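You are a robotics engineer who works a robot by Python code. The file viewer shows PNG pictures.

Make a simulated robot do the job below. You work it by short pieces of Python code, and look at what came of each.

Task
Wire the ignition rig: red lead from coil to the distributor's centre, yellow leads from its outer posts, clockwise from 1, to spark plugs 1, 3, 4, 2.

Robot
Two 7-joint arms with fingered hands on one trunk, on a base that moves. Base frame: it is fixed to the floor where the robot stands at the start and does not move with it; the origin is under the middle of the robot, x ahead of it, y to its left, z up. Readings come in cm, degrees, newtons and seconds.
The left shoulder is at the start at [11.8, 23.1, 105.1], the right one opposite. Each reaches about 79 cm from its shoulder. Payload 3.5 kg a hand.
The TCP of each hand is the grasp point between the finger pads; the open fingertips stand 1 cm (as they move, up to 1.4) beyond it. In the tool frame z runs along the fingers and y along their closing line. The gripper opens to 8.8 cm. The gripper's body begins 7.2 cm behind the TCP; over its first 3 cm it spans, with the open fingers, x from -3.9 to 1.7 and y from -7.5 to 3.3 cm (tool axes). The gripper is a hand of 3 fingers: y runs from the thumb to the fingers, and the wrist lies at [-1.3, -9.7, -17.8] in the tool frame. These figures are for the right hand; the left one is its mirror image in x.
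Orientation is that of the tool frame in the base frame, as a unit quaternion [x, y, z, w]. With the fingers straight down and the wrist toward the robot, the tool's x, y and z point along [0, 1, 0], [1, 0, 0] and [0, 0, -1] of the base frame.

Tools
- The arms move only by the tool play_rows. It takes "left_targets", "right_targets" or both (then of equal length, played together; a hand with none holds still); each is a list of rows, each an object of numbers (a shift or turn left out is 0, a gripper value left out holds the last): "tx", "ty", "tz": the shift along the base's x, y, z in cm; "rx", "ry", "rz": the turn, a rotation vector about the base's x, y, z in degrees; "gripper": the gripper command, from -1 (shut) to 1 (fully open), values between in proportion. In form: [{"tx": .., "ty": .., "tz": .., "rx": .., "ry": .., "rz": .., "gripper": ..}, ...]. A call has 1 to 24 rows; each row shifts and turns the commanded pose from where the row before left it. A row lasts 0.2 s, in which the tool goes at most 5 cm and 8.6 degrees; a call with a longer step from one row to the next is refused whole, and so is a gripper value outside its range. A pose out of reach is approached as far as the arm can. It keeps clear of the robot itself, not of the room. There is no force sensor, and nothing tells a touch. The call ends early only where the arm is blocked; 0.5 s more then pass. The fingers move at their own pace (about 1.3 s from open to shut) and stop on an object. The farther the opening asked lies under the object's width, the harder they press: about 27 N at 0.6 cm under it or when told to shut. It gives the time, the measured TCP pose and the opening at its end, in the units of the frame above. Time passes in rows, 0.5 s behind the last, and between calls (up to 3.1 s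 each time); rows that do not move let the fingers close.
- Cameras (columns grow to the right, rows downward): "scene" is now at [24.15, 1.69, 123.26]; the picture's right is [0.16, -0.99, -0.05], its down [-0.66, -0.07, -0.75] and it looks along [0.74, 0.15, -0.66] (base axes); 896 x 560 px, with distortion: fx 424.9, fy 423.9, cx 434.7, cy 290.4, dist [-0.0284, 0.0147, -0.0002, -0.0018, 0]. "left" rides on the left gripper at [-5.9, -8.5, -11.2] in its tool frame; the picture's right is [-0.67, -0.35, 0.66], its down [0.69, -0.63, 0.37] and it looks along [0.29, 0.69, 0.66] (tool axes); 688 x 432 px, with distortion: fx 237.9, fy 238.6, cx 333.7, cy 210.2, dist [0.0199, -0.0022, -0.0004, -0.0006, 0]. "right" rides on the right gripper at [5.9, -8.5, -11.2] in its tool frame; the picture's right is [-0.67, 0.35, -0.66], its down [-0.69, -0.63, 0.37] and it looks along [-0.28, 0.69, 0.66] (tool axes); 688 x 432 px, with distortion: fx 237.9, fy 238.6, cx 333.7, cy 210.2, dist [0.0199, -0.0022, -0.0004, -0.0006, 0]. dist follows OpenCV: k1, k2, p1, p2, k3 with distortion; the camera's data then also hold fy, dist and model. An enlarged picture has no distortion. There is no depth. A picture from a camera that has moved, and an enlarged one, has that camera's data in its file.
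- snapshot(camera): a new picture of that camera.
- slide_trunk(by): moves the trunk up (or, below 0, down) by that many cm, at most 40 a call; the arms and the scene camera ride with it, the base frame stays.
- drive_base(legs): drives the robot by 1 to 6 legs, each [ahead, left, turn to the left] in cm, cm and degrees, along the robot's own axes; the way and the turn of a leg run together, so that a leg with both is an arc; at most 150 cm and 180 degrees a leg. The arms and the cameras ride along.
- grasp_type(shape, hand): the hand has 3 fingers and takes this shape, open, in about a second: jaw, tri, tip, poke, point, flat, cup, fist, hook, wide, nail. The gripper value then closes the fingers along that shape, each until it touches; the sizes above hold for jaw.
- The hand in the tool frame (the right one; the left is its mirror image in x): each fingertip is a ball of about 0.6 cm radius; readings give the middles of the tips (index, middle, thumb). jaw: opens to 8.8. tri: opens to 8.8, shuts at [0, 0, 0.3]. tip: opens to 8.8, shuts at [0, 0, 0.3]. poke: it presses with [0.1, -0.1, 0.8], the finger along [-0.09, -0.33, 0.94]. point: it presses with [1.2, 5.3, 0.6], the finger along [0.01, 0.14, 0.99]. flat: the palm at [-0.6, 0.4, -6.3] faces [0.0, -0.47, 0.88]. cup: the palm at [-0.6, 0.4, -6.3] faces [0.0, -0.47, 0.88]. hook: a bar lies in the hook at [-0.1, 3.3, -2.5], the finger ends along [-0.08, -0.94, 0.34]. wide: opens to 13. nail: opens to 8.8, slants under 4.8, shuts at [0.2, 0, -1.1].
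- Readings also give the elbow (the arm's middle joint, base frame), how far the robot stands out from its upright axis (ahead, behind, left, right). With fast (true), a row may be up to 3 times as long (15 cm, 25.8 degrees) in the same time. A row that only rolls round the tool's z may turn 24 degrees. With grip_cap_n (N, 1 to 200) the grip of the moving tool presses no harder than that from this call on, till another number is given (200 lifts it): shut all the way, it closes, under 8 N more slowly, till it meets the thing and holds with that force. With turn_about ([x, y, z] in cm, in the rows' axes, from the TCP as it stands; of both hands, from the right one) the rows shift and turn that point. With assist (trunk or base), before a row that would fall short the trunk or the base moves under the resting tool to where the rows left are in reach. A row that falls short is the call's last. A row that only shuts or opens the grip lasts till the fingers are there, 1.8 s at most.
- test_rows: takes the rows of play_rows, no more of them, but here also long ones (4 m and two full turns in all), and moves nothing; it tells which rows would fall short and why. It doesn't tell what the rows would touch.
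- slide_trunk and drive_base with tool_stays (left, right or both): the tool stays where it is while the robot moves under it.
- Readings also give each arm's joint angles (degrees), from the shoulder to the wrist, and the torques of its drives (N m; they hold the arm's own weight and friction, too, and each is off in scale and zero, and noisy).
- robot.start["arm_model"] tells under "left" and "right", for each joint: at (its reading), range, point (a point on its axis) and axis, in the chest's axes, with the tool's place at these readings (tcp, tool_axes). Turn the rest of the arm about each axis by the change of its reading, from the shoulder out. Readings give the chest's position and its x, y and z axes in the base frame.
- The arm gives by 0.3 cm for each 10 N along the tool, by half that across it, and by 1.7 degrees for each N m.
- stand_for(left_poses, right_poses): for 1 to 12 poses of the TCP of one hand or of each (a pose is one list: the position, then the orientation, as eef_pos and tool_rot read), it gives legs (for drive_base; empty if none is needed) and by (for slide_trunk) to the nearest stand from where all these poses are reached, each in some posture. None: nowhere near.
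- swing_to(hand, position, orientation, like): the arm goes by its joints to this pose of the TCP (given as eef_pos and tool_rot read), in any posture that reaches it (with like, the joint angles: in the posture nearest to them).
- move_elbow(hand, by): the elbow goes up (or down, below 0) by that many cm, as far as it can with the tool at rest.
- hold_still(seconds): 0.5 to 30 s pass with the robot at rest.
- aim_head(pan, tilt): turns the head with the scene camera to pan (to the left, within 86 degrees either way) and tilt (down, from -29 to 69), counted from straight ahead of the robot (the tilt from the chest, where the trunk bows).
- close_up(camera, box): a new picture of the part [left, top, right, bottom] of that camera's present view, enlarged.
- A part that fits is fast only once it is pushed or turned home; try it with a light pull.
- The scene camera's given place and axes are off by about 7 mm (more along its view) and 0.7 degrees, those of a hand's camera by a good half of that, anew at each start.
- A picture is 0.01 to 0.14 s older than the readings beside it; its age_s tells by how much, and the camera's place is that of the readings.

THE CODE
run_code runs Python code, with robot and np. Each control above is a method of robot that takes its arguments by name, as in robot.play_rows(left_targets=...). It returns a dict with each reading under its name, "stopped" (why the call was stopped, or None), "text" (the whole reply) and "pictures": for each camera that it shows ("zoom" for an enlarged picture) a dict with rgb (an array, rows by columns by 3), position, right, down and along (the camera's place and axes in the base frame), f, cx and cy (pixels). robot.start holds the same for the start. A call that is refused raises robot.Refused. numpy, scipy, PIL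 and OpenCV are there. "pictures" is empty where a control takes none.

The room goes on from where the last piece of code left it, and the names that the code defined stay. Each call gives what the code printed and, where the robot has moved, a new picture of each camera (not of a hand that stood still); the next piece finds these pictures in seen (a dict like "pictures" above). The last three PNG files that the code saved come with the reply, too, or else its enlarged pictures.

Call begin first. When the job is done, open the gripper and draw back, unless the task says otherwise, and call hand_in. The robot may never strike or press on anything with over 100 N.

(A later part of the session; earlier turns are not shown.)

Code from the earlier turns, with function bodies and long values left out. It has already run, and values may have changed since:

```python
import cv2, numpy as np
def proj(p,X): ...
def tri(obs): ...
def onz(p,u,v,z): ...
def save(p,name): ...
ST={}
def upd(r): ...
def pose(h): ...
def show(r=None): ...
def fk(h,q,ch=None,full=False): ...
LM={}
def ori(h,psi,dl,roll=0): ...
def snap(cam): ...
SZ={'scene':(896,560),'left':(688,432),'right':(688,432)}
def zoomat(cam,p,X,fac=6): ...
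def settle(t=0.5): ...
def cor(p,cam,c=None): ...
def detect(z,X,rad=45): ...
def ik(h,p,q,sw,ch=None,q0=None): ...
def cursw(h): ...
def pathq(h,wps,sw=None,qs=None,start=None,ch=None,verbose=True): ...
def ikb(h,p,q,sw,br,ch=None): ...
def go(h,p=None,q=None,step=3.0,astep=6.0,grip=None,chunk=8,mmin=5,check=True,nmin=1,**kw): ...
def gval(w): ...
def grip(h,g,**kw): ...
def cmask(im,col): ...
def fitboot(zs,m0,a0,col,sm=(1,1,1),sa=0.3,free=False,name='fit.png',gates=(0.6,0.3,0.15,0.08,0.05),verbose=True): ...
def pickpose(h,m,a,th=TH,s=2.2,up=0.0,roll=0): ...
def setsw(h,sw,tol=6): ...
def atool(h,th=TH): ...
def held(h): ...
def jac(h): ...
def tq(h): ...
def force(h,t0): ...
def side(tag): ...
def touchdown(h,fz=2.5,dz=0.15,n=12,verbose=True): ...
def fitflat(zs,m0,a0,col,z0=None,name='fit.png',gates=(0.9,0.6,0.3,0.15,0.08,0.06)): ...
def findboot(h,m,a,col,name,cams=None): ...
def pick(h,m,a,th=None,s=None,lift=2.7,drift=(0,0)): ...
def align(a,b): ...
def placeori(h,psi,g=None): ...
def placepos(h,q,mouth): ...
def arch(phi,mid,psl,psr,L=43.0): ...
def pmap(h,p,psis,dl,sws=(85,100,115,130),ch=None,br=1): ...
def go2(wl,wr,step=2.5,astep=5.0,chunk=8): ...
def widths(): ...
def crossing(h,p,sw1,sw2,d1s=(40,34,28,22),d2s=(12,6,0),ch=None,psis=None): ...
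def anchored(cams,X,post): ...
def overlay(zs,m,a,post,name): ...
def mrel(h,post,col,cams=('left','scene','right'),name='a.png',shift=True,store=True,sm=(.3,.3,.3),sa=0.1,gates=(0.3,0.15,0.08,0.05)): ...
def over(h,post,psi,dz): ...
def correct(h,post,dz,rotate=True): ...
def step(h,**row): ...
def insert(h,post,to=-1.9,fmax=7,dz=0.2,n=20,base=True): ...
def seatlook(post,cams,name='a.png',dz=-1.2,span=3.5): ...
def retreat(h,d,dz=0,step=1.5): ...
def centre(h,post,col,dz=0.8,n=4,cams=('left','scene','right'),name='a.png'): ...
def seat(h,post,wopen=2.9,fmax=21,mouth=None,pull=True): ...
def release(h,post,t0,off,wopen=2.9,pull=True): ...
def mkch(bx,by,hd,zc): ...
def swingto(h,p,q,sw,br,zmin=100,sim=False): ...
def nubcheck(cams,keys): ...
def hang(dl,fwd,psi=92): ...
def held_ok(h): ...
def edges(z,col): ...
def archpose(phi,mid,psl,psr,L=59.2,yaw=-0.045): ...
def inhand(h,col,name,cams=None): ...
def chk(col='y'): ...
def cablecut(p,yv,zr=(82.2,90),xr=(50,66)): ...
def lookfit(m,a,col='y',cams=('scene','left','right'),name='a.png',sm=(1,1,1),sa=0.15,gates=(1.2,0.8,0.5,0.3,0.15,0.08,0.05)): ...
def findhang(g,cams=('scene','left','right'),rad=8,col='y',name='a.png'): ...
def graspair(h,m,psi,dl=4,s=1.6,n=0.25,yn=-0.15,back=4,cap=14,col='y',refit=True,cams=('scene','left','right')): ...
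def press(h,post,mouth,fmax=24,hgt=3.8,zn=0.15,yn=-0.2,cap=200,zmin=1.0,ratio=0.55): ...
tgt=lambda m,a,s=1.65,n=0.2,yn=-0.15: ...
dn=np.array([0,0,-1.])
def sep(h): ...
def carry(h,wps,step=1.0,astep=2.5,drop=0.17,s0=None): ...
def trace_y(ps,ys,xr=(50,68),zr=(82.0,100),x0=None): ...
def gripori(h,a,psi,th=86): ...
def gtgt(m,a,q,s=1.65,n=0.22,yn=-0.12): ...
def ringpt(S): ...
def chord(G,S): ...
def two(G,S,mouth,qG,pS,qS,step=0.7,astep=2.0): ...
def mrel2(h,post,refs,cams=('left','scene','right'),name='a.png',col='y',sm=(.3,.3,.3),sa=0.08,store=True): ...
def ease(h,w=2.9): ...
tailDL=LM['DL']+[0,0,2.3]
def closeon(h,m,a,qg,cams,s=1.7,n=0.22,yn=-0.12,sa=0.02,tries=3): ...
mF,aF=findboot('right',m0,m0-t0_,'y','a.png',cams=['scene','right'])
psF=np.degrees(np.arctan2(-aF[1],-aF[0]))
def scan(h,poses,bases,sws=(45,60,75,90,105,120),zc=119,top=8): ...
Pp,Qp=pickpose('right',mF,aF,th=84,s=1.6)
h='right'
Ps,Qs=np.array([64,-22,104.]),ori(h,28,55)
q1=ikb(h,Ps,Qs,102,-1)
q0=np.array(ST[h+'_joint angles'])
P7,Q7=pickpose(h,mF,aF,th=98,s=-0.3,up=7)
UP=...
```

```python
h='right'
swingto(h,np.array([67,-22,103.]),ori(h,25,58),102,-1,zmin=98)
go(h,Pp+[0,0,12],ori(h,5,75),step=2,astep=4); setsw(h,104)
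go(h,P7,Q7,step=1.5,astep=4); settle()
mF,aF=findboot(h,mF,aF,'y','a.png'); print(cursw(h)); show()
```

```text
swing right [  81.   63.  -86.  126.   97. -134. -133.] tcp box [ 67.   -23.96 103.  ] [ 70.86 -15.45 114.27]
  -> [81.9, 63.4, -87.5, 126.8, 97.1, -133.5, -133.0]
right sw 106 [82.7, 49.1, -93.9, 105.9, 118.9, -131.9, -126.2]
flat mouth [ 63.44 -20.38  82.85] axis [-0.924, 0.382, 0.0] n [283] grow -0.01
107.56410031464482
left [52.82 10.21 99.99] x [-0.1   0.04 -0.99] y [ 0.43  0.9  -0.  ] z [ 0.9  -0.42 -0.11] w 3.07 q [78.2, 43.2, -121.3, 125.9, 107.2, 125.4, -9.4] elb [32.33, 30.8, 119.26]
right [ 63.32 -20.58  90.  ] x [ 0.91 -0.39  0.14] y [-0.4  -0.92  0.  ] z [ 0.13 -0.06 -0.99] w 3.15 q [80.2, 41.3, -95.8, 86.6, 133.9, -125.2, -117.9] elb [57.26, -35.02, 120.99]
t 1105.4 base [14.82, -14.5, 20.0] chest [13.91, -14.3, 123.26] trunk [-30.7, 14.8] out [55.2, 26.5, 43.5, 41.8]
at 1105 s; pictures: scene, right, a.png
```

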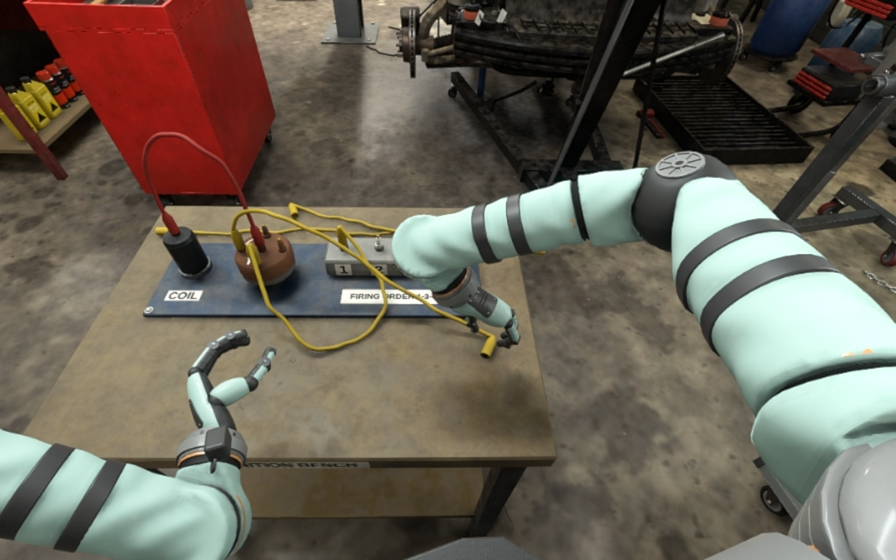

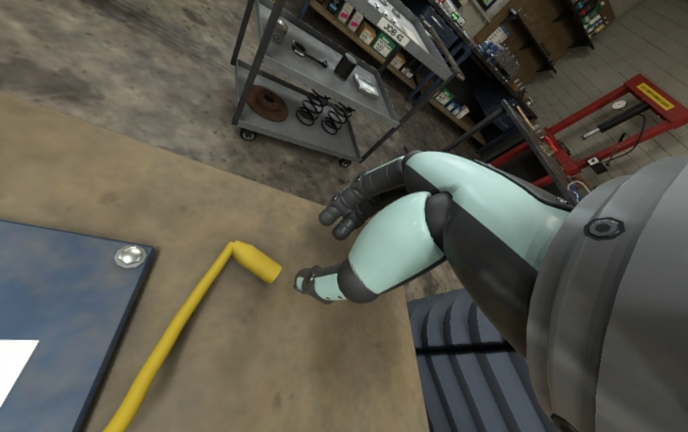

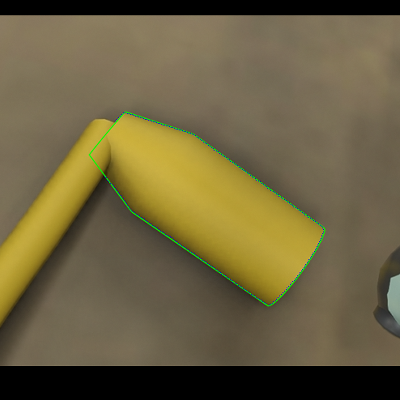

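```python
h='right'
pick(h,mF,aF,th=84,s=1.7,lift=2.4,drift=(0,0.4)); print(sep(h)); inhand(h,'y',None)
Pq=pose(h)[0]-[0,0,2.4]
ok=carry(h,[(Pq+[0,1,5],ori(h,-5,82)),(Pq+[1,2,8],ori(h,15,62))],step=0.8,astep=3); print(cursw(h)); inhand(h,'y',None)
if ok: ok=carry(h,[(Pq+[3,4,11],ori(h,30,35)),((73,-14,95),ori(h,35,8))],step=0.8,astep=3)
settle(); inhand(h,'y','a.png'); show()
```

```text
fine [ 0.09  0.01 -0.17]
down [ 65.1  -20.95  83.16] [ 0.62 -1.33  5.11]
closed 1.34 [[0.69, 1.13, 0.42], [-0.7, 1.1, 0.33], [0.05, -1.49, 0.23]]
lifted 1.32 [[0.67, 0.95, 0.27], [-0.76, 1.07, 0.18], [-0.02, -1.33, 0.18]]
2.34
right s 1.36 nearest [-0.02 -0.15 -0.14] theta 88 ay 0.06 n [142] w 1.32
  at [ 65.  -19.7  87.9] sep 2.34 1.32
  at [ 66.  -18.7  90.9] sep 2.17 1.15
103.8556449341685
right s 1.54 nearest [ 0.   -0.1  -0.16] theta 91 ay -0.009 n [163] w 1.15
  at [ 68.  -16.7  93.9] sep 2.0 1.15
  at [ 73 -14  95] sep 0.55 0.0
grip changed
right s -0.26 nearest [ 0.65 -0.23  0.49] theta 37 ay -0.001 n [14] w 0.0
left [ 52.88  10.19 100.02] x [-0.09  0.04 -0.99] y [ 0.43  0.9  -0.  ] z [ 0.9  -0.42 -0.1 ] w 3.07 q [78.4, 43.3, -121.2, 126.1, 107.2, 125.4, -9.5] elb [32.35, 30.94, 119.26]
right [ 73.05 -13.9   95.05] x [0.11 0.08 0.99] y [ 0.57 -0.82  0.  ] z [ 0.81  0.57 -0.14] w 0.0 q [69.3, 42.0, -107.6, 101.0, 32.2, -124.1, -101.1] elb [56.36, -38.14, 115.08]
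t 1129.4 base [14.82, -14.5, 20.0] chest [13.74, -14.25, 123.25] trunk [-30.7, 14.8] out [56.0, 26.5, 43.6, 44.1]
at 1130 s; pictures: scene, right, a.png
```

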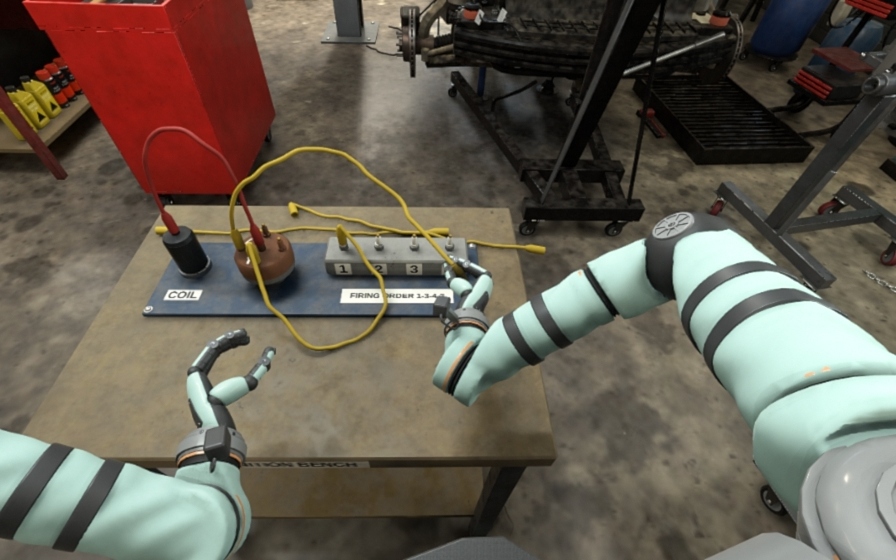

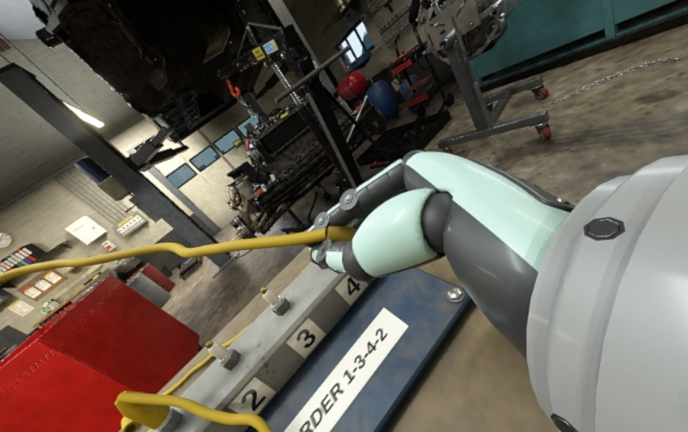

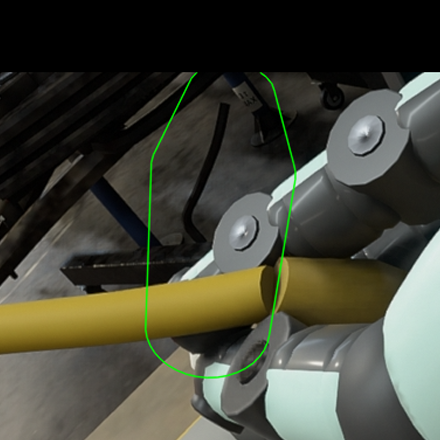

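```python
def raycable(ps,uv,dr=(25,100),col='y'):
    p=ps[0]; X0=onz(p,uv[0],uv[1],82.0); d=X0-p['position']; d/=np.linalg.norm(d)
    if d@p['along']<0: d=-d
    t=np.arange(dr[0],dr[1],0.1); X=p['position']+t[:,None]*d; sc=np.zeros(len(t)); nv=np.zeros(len(t))
    for o in ps[1:]:
        if 'dt' not in o: o['dt']=cv2.distanceTransform((cmask(o['rgb'],col)==0).astype(np.uint8),cv2.DIST_L2,3)-cv2.distanceTransform(cmask(o['rgb'],col),cv2.DIST_L2,3)
        H,W=o['dt'].shape; w=(X-o['position'])@o['along']; u=proj(o,X); ok=(w>2)&(u[:,0]>0)&(u[:,0]<W-1)&(u[:,1]>0)&(u[:,1]<H-1)
        v=np.full(len(t),0.4); v[ok]=np.minimum(o['dt'][u[ok,1].round().astype(int),u[ok,0].round().astype(int)]*w[ok]/o['f'],0.8); sc+=v
    sc[X[:,2]<82.2]=9
    i=sc.argmin(); return X[i],round(float(sc[i]),2)
ps=[cor(snap(c),c) for c in('scene','left','right')]
for uv in[(232,215),(243,183),(270,162),(300,149),(330,151),(355,163),(380,184),(400,200),(413,222),(430,243),(447,258)]: print(uv,*raycable(ps,uv))
save(ps[1]['rgb'],'a.png')
```

```text
(232, 215) [85.73 27.11 92.56] 0.61
(243, 183) [ 81.2   20.02 103.3 ] 0.06
(270, 162) [ 54.68   1.9  125.06] 0.55
(300, 149) [ 56.12  -0.29 125.46] 0.55
(330, 151) [ 45.49  -5.99 132.02] 0.8
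(355, 163) [ 86.43   2.57 104.34] -0.48
(380, 184) [ 84.19  -1.7  101.93] -0.64
(400, 200) [ 82.53  -5.13 100.05] -0.52
(413, 222) [78.66 -7.56 98.65] -0.57
(430, 243) [ 74.86 -10.55  97.66] -0.43
(447, 258) [ 72.77 -13.37  96.51] -0.77
at 1130 s; pictures: a.png
```

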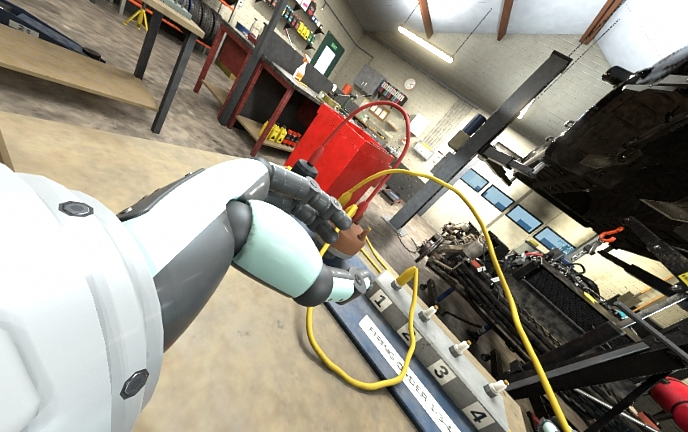

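```python
h='left'
go(h,(52,20,104),step=2.5)
swingto(h,np.array([54,24,112.]),ori(h,-85,88),92,-1,zmin=98)
upd(robot.grasp_type(shape='jaw',hand=h)); grip(h,gval(5.0),grip_cap_n=200)
r=upd(robot.drive_base(legs=[[4,0,0],[0,0,-15]],tool_stays='right')); print(r['stopped'])
upd(robot.aim_head(pan=0,tilt=38)); settle(1); show()
Pc=np.array([84.2,-1.7,101.9]); qc=ori(h,-110,100); zc=qc.apply([0,0,1])
c=pathq(h,[((76,4,116),qc),(Pc-7*zc,qc),(Pc+2*zc,qc),((81,4,111),ori(h,-95,100))])
```

```text
swing left [ 76.  77. -61. 114.  96. -75.  66.] tcp box [ 51.84   4.63 104.13] [ 54.46  24.   111.99]
  -> [77.6, 77.9, -61.5, 114.8, 96.3, -74.9, 66.5]
None
left [ 66.32  13.91 111.93] x [ 0.18  0.98 -0.04] y [ 0.98 -0.18 -0.  ] z [-0.01 -0.03 -1.  ] w 4.93 q [77.1, 77.7, -61.7, 114.7, 95.7, -74.5, 66.4] elb [36.27, 37.57, 128.34]
right [ 73.   -13.94  94.98] x [0.11 0.08 0.99] y [ 0.58 -0.82  0.01] z [ 0.81  0.57 -0.14] w 0.0 q [74.1, 27.6, -110.1, 96.0, 27.8, -117.9, -106.8] elb [54.31, -38.51, 114.44]
t 1143.5 base [18.56, -12.71, 5.1] chest [17.56, -12.54, 123.09] trunk [-30.6, 14.8] out [55.9, 25.6, 54.9, 35.9]
   left [ 76.   4. 116.] sw 93 [ 94  51 -70  88  95 -83  57] minmargin 34 ez 129 jump 6
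   left [ 83.78  -2.84 108.79] sw 93 [ 93  28 -75  58  88 -71  46] minmargin 34 ez 126 jump 8
   left [84.32 -1.37 99.93] sw 93 [ 85  26 -77  54  80 -61  43] minmargin 34 ez 121 jump 8
   left [ 81.   4. 111.] sw 93 [ 92  40 -73  73  87 -84  68] minmargin 34 ez 121 jump 8
at 1144 s; pictures: scene, left
```

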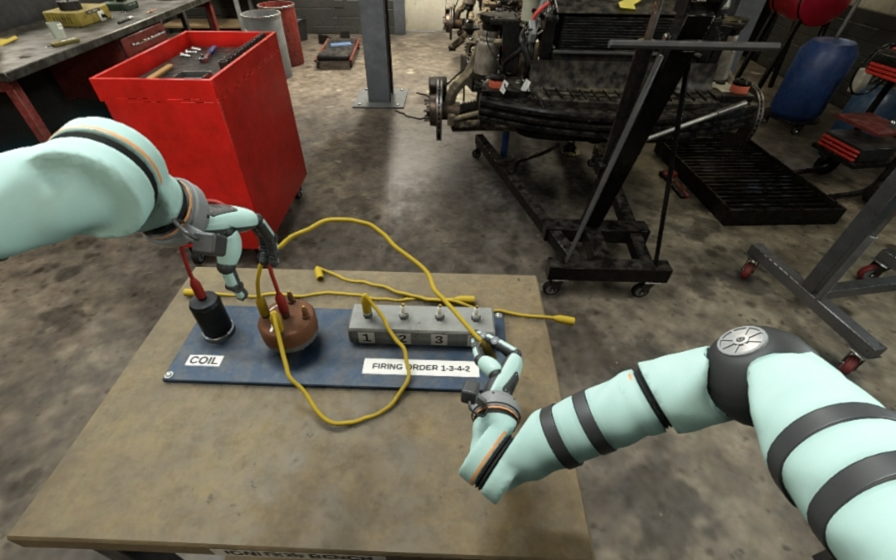

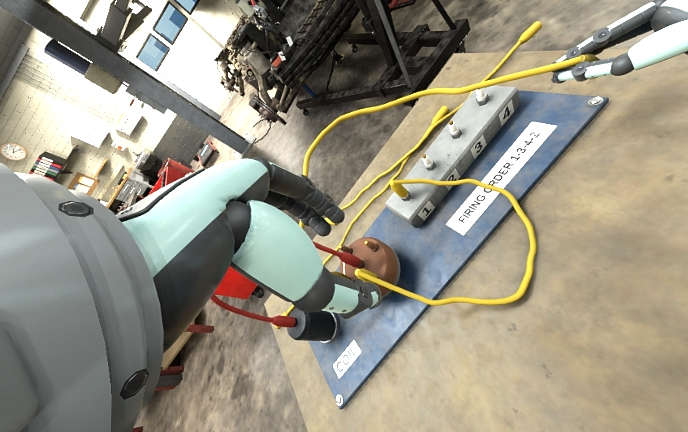

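```python
h='left'
go(h,(76,3,116),qc,step=2.5); go(h,Pc-8*zc,qc,step=2); settle()
ps=[cor(snap(c),c) for c in('scene','left','right')]
def cablepts(ps,box,n=8,dr=(25,100),axis='u'):
    m=cmask(ps[0]['rgb'],'y'); out=[]
    from scipy.ndimage import label
    l,t,r,b=box
    for s in np.linspace(l,r,n) if axis=='u' else np.linspace(t,b,n):
        s=int(s); line=m[t:b,s] if axis=='u' else m[s,l:r]; L,k=label(line)
        for i in range(1,k+1):
            c=np.where(L==i)[0].mean(); uv=(s,t+c) if axis=='u' else (l+c,s)
            X,sc=raycable(ps,uv,dr); print(np.round(uv,1),X,sc); out.append((X,sc))
    return out
o=cablepts(ps,(385,215,450,292),7,dr=(55,85)); show()
```

```text
[385. 237.] [ 86.17   2.16 103.99] 0.64
[395. 247.] [ 84.76   0.31 103.09] -0.35
[406. 255.] [ 84.07  -1.57 102.09] -0.47
[417.  263.5] [ 83.42  -3.44 100.93] -0.74
[428. 275.] [81.94 -5.41 99.83] -0.62
left [ 83.74  -3.01 110.04] x [0.34 0.92 0.17] y [ 0.94 -0.35 -0.  ] z [ 0.06  0.16 -0.98] w 4.93 q [91.3, 27.9, -67.4, 58.5, 85.7, -76.2, 45.6] elb [51.14, 16.07, 125.67]
right [ 73.01 -14.    94.98] x [0.11 0.08 0.99] y [ 0.58 -0.82  0.01] z [ 0.81  0.57 -0.14] w 0.0 q [74.1, 27.6, -110.1, 96.1, 27.8, -118.0, -106.8] elb [53.83, -38.39, 114.69]
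t 1148.3 base [18.56, -12.71, 5.1] chest [17.66, -12.69, 123.08] trunk [-30.6, 14.8] out [71.6, 25.6, 32.6, 36.0]
at 1148 s; pictures: scene, left
```

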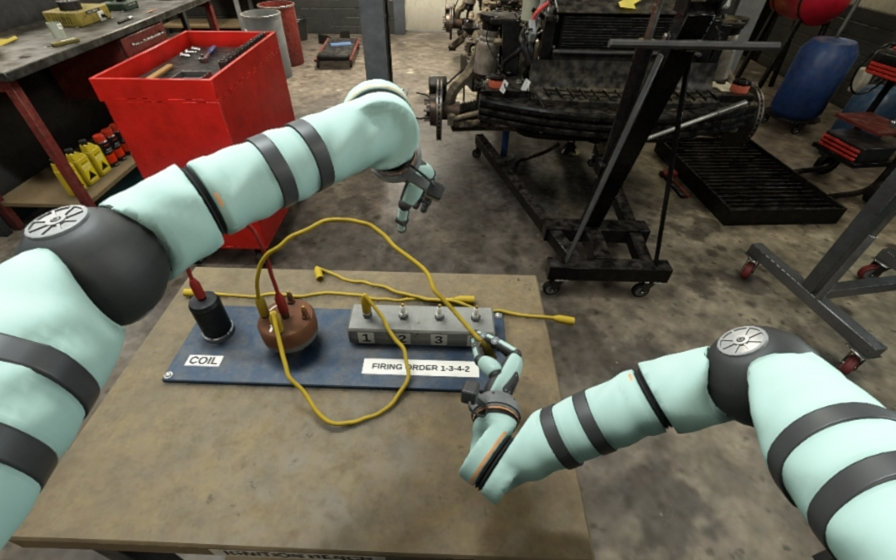

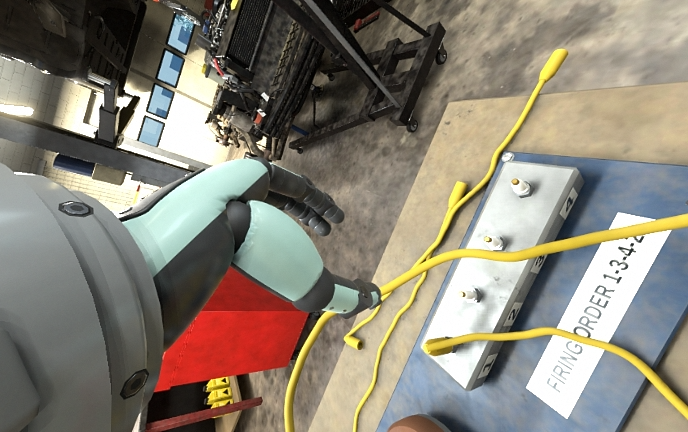

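```python
h='left'; Pc=np.array([84.07,-1.57,102.09]); qc=ori(h,-110,108); zc=qc.apply([0,0,1])
go(h,Pc-4*zc,qc,step=1.5,astep=3); go(h,Pc+2.0*zc,qc,step=1.0); settle()
s1=zoomat(h,cor(snap(h),h),pose(h)[0]-1.5*zc,3)['rgb']
grip(h,-0.98,grip_cap_n=4); settle(1); print(ST[h+'_gripper_width'],ST[h+'_fingertips'])
s2=zoomat(h,cor(snap(h),h),pose(h)[0]-1.5*zc,3)['rgb']; save(np.hstack([s1,s2]),'a.png')
save(zoomat('right',cor(snap('right'),'right'),pose(h)[0]-1.5*zc,4)['rgb'],'b.png')
```

```text
0.03 [[-0.46, 0.04, 0.3], [1.04, 0.05, 0.16], [0.09, -0.54, 0.31]]
at 1155 s; pictures: scene, left, a.png, b.png
```

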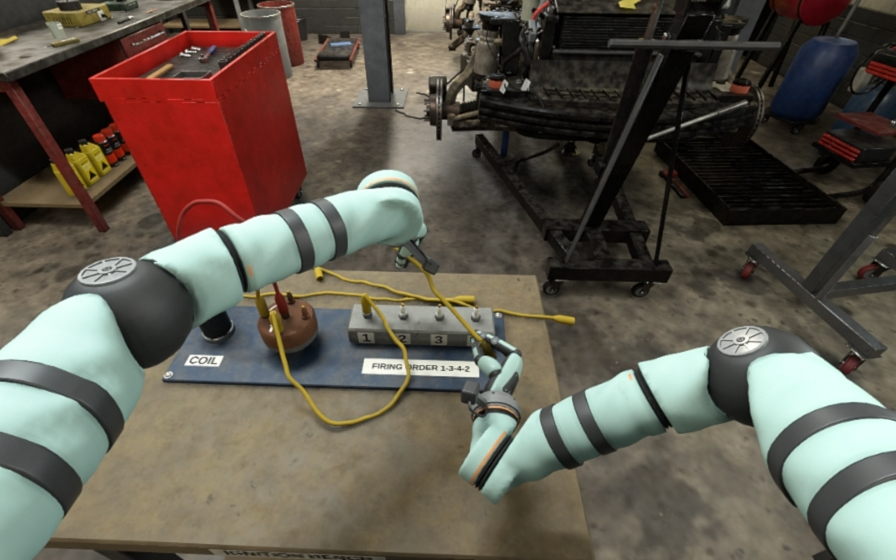

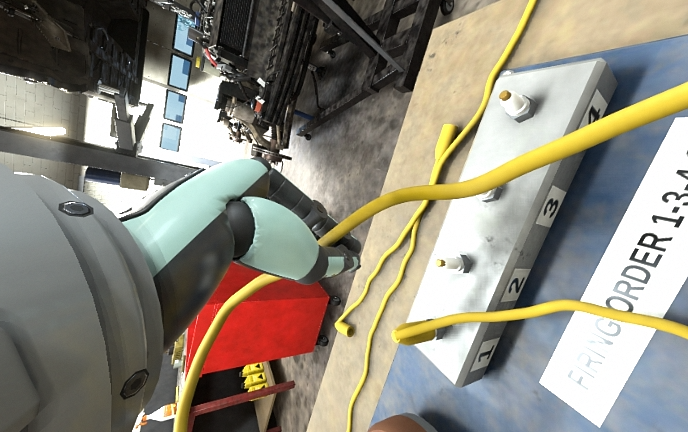

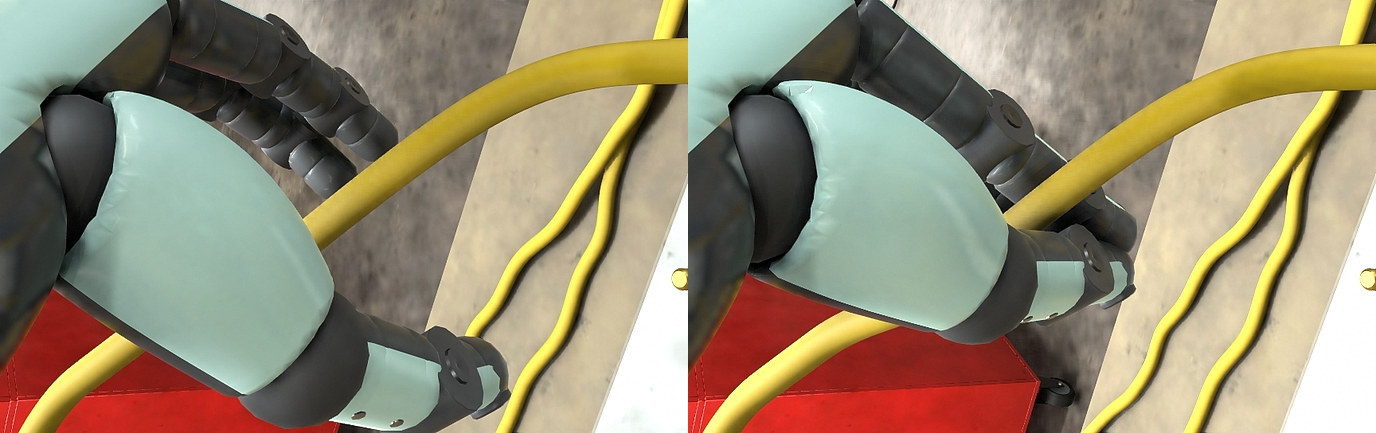

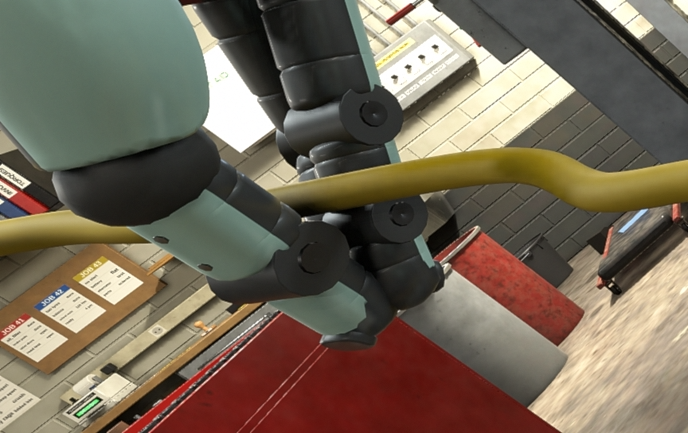

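```python
qS=ori('left',-105,105); pS=np.array([79.5,2.5,112])-qS.apply([0,0,-2.2])
go2((pS,qS),((73.5,-7.5,99),pose('right')[1]),step=0.7,astep=2)
grip('right',1,grip_cap_n=200); settle(0.8)
go('right',(70,-12,94),step=1.0); go('right',(66,-17,94),step=1.2); grip('right',gval(3.0)); settle(2.5); show()
```

```text
left [ 79.6    2.96 109.87] x [0.25 0.93 0.26] y [ 0.96 -0.26  0.  ] z [ 0.07  0.25 -0.96] w 0.03 q [89.2, 41.2, -71.0, 80.1, 82.7, -83.8, 61.1] elb [49.3, 22.97, 126.49]
right [ 66.07 -16.88  94.05] x [0.11 0.08 0.99] y [ 0.58 -0.82  0.  ] z [ 0.81  0.57 -0.14] w 3.01 q [64.8, 32.5, -108.1, 108.9, 26.8, -134.2, -102.3] elb [51.89, -42.31, 111.05]
t 1173.1 base [18.56, -12.71, 5.1] chest [17.63, -12.67, 123.09] trunk [-30.6, 14.8] out [65.8, 25.6, 39.0, 39.7]
at 1173 s; pictures: scene, right, left
```

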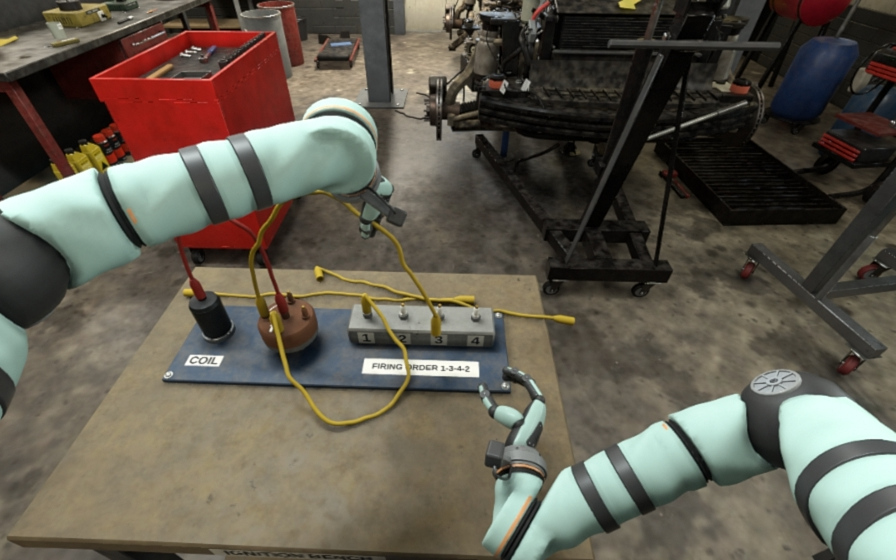

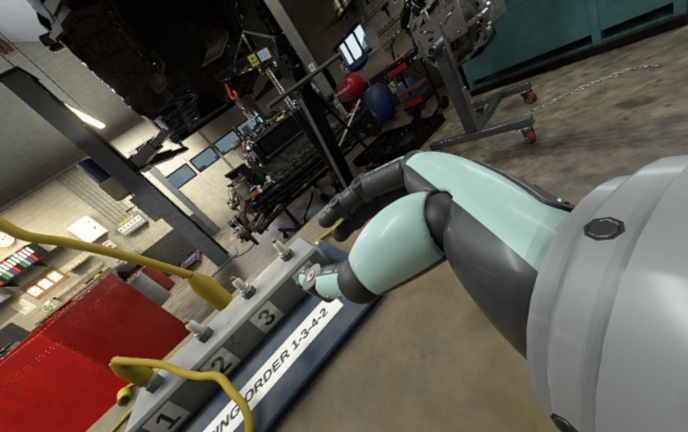

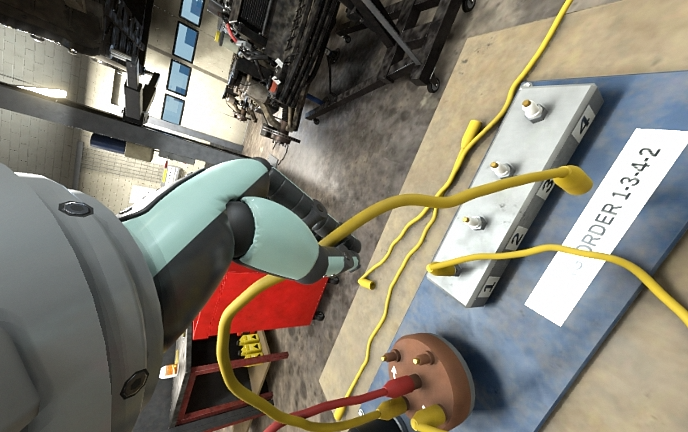

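```python
S_=cor(snap('scene'),'scene'); R_=cor(snap('right'),'right'); L_=cor(snap('left'),'left')
c2,e2=tri([(S_,436,326),(R_,210,290),(L_,574,181)]); print(c2,e2)
def camoff(c,refs):
    p=cor(snap(c),c); W,H=SZ[c]; offs=[]
    for k in refs:
        u,v=proj(p,LM[k])
        if not(15<u<W-15 and 15<v<H-15) or (LM[k]-p['position'])@p['along']<3: continue
        z=cor(zoomat(c,p,LM[k]),c); b,(u,v),rpx=detect(z,LM[k],rad=20)
        if b is not None and b[4]>0.75:
            s=((LM[k]-z['position'])@z['along'])/z['f']; o=((b[1]-u)*z['right']+(b[2]-v)*z['down'])*s
            r=LM[k]-z['position']; r/=np.linalg.norm(r); o=o-r*(o@r)
            if np.linalg.norm(o)<0.5: offs.append(o)
    return (np.median(offs,0) if offs else np.zeros(3)),len(offs)
def hangfit(m,post,refs,cams=('scene','left','right'),a=None,name='a.png',sa=0.01,gates=(0.7,0.4,0.25,0.15,0.1,0.07),sm=(.6,.6,.6)):
    a=dn if a is None else a; zs=[]; info=[]
    for c in cams:
        o,n=camoff(c,refs); zz=anchored((c,),np.array(m)-1.0*a,None)
        if not zz: continue
        z=zz[0]; z['position']=z['position']-o; zs.append(z); info.append((c,n,np.round(o,2).tolist()))
    m,a=fitboot(zs,m,a,'y',sm=sm,sa=sa,name=None,gates=gates); overlay(zs,m,a,post,name); print('   ',info,'| mouth-nub',m-LM[post])
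    return m,a
RP=['P2','P3','P4']
m2,a2=hangfit(c2+2*dn,'P3',RP,name='b.png')
d=LM['P3']+[0,0,2.2]-m2; pS,qS=pose('left'); print('shift',d)
go('left',pS+[0,0,max(d[2],0)],step=0.6); go('left',pS+d,step=0.5); settle(2.5)
m2,a2=hangfit(LM['P3']+[0,0,2.2],'P3',RP,gates=(1.2,0.7,0.4,0.25,0.15,0.1,0.07),sm=(1,1,.6)); print(np.linalg.norm(ringpt('left')-tailDL)); show()
```

```text
[76.45 -7.17 93.69] [0.12 0.12 0.11]
mouth [76.64 -7.19 91.65] axis [0.005, 0.001, -1.0] n [142, 153, 220] 
    [('scene', 3, [-0.0, 0.03, -0.0]), ('left', 3, [0.07, 0.05, 0.02]), ('right', 3, [0.01, 0.04, 0.05])] | mouth-nub [-7.65  0.05  1.19]
shift [ 7.65 -0.05  1.01]
mouth [86.32 -7.69 92.71] axis [0.02, 0.002, -1.0] n [140, 128, 200] 
    [('scene', 3, [-0.01, 0.02, -0.01]), ('left', 3, [0.01, 0.16, -0.02]), ('right', 3, [0.01, 0.04, 0.06])] | mouth-nub [ 2.02 -0.45  2.25]
29.09235543707601
left [ 87.09   2.93 110.76] x [0.25 0.93 0.26] y [ 0.96 -0.26  0.  ] z [ 0.07  0.25 -0.96] w 0.03 q [92.5, 27.1, -67.7, 47.4, 83.4, -75.7, 39.3] elb [51.45, 15.37, 125.86]
right [ 66.07 -16.9   94.05] x [0.11 0.08 0.99] y [ 0.58 -0.82  0.  ] z [ 0.81  0.57 -0.14] w 3.01 q [64.8, 32.5, -108.1, 108.9, 26.8, -134.2, -102.3] elb [51.89, -42.31, 111.05]
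t 1180.8 base [18.56, -12.71, 5.1] chest [17.65, -12.69, 123.09] trunk [-30.6, 14.8] out [73.3, 25.6, 32.0, 39.7]
at 1182 s; pictures: scene, left, b.png, a.png
```

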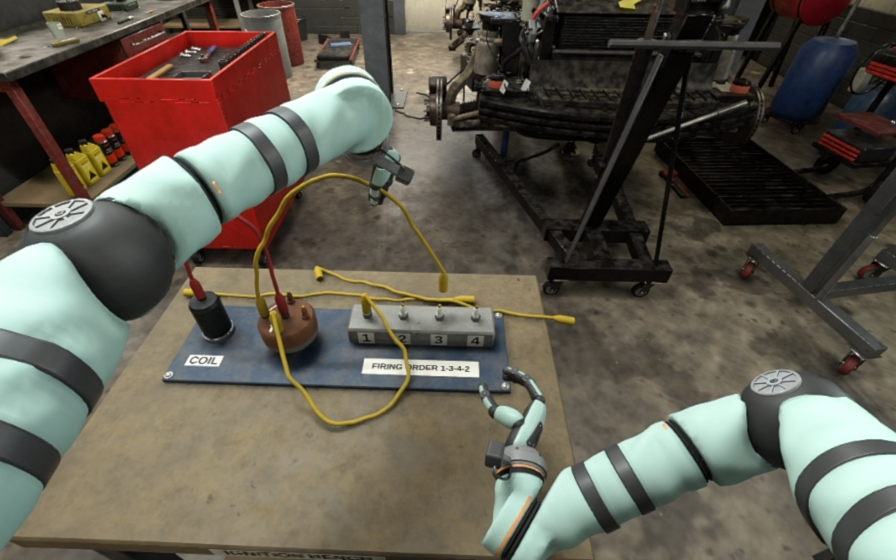

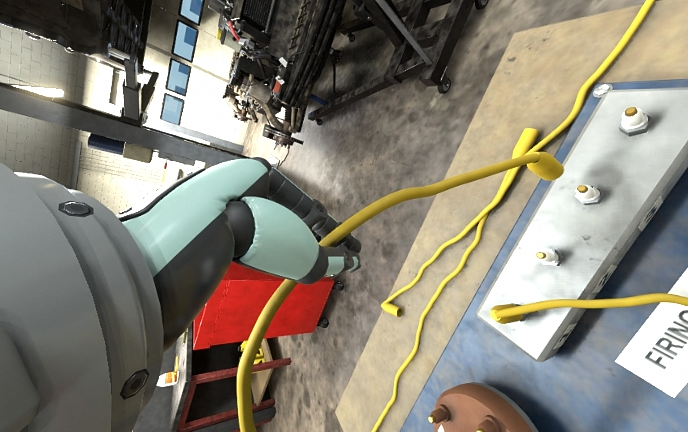

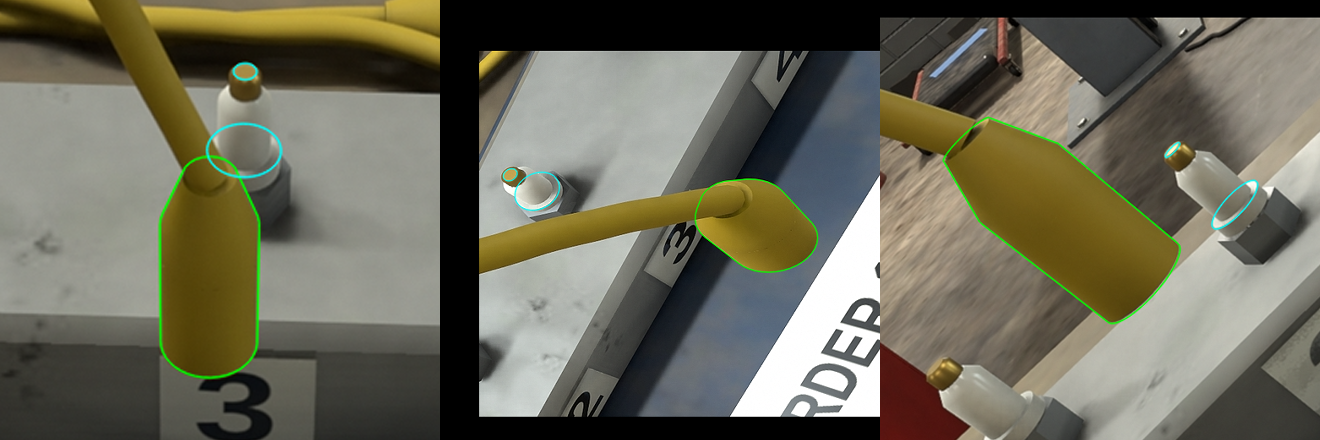

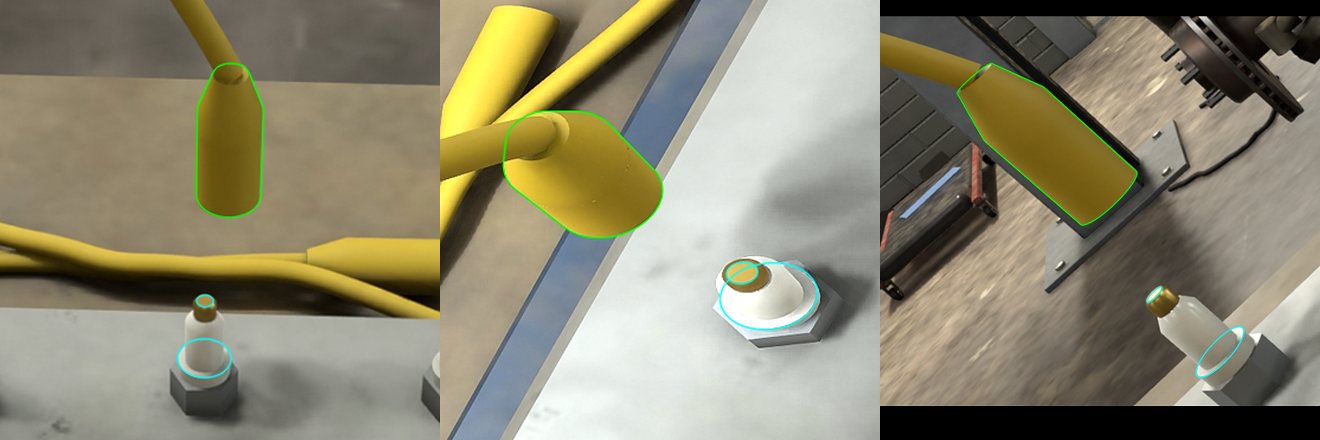

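```python
def servo(S,post,refs,m,dz=1.0,n=6,gain=(0.8,0.9,1.0),tol=0.09,cams=('scene','left','right')):
    for i in range(n):
        e=LM[post]+[0,0,dz]-m
        if np.linalg.norm(e[:2])<tol and abs(e[2])<0.25: return m,True
        d=e*np.array(gain); go(S,pose(S)[0]+d,step=0.4,check=False); settle(1.5)
        m,a=hangfit(LM[post]+[0,0,dz],post,refs,cams=cams)
    e=LM[post]+[0,0,dz]-m
    return m,bool(np.linalg.norm(e[:2])<tol*1.5)
qg=ori('right',35,5); z=qg.apply([0,0,1])
go('right',LM['P3']+[0,0,1.5]-7*z,qg,step=2); print(cursw('right'))
m2,ok=servo('left','P3',RP,m2); print(ok); show()
```

```text
115.73097272243226
mouth [83.58 -6.88 91.29] axis [0.007, -0.0, -1.0] n [113, 161, 234] 
    [('scene', 2, [-0.02, 0.02, -0.01]), ('left', 2, [-0.02, -0.08, 0.0]), ('right', 2, [0.03, 0.1, 0.06])] | mouth-nub [-0.72  0.36  0.83]
mouth [84.56 -7.27 91.51] axis [-0.002, 0.0, -1.0] n [114, 150, 220] 
    [('scene', 2, [-0.02, 0.03, -0.02]), ('left', 2, [-0.03, -0.13, 0.01]), ('right', 3, [-0.01, 0.1, 0.04])] | mouth-nub [ 0.26 -0.03  1.04]
mouth [84.38 -7.28 91.55] axis [0.005, 0.001, -1.0] n [109, 159, 222] 
    [('scene', 2, [-0.01, 0.03, -0.01]), ('left', 2, [-0.06, -0.07, -0.01]), ('right', 3, [-0.01, 0.1, 0.04])] | mouth-nub [ 0.09 -0.04  1.09]
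mouth [84.27 -7.17 91.42] axis [0.003, 0.003, -1.0] n [105, 160, 226] 
    [('scene', 2, [-0.02, 0.03, -0.02]), ('left', 2, [-0.0, -0.09, 0.01]), ('right', 3, [-0.01, 0.1, 0.04])] | mouth-nub [-0.03  0.08  0.96]
True
left [ 85.91   3.04 109.76] x [0.25 0.93 0.26] y [ 0.96 -0.26  0.  ] z [ 0.07  0.25 -0.96] w 0.03 q [90.4, 30.1, -68.3, 54.7, 81.9, -76.6, 44.0] elb [51.08, 17.32, 125.64]
right [ 78.44 -10.94  92.56] x [0.07 0.05 1.  ] y [ 0.57 -0.82  0.  ] z [ 0.82  0.57 -0.09] w 3.01 q [75.1, 17.1, -114.1, 73.7, 23.6, -102.5, -107.1] elb [53.42, -33.05, 113.39]
t 1195.7 base [18.56, -12.71, 5.1] chest [17.52, -12.63, 123.27] trunk [-30.6, 14.8] out [72.1, 25.6, 33.8, 31.1]
at 1196 s; pictures: scene, right, left, a.png
```

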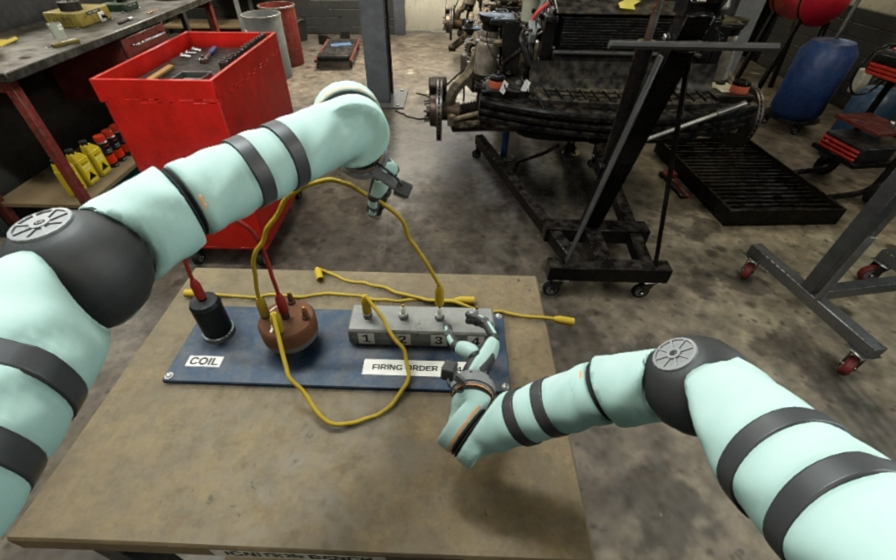

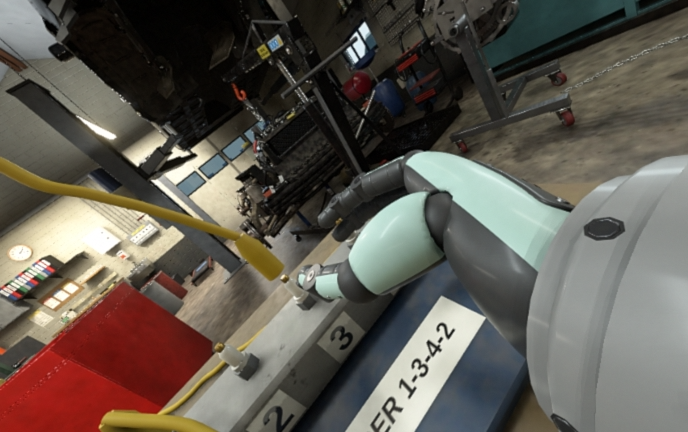

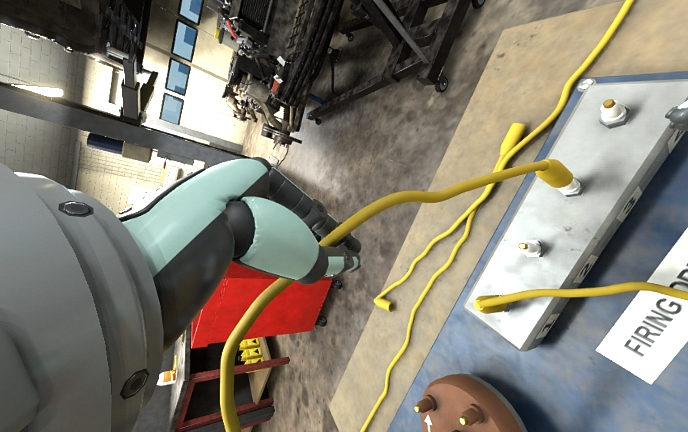

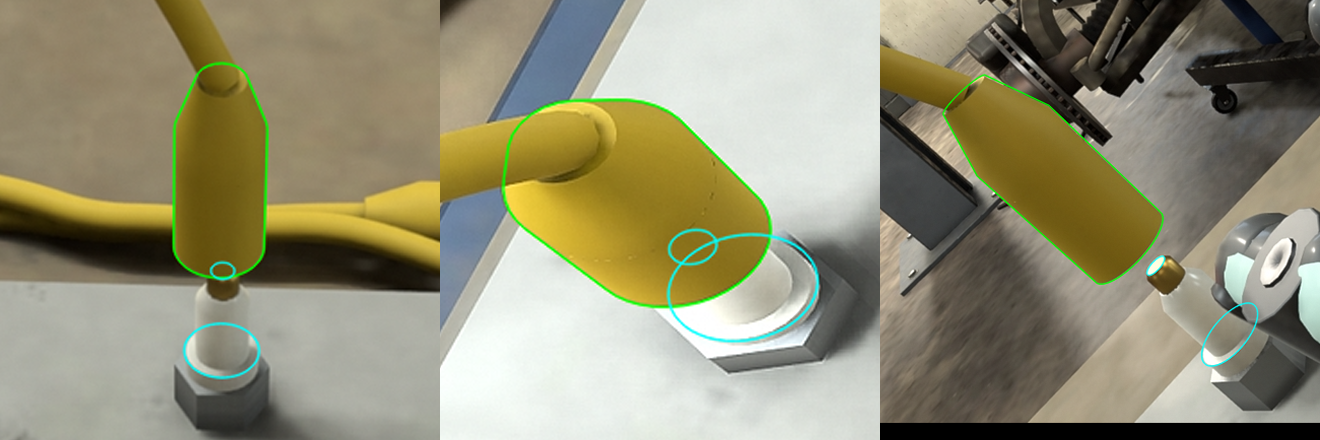

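```python
go('left',pose('left')[0]+[0,0,-1.0],step=0.25,check=False); settle(0.7)
m2,a2=hangfit(LM['P3']+[0,0,0],'P3',RP,sa=0.1,name='b.png')
go('left',pose('left')[0]+[0,0,-1.0],step=0.25,check=False); settle(0.7)
m2,a2=hangfit(LM['P3']+[0,0,-0.8],'P3',RP,sa=0.1)
```

```text
mouth [84.12 -7.08 90.44] axis [0.027, -0.008, -1.0] n [111, 156, 222] 
    [('scene', 2, [-0.01, 0.03, -0.01]), ('left', 2, [-0.05, -0.06, -0.01]), ('right', 2, [0.03, 0.1, 0.06])] | mouth-nub [-0.18  0.16 -0.02]
mouth [84.31 -7.25 89.84] axis [0.126, 0.097, -0.987] n [97, 159, 199] 
    [('scene', 2, [-0.01, 0.02, -0.01]), ('left', 2, [-0.04, -0.1, 0.0]), ('right', 2, [0.03, 0.1, 0.06])] | mouth-nub [ 0.02 -0.   -0.63]
at 1200 s; pictures: scene, left, b.png, a.png
```

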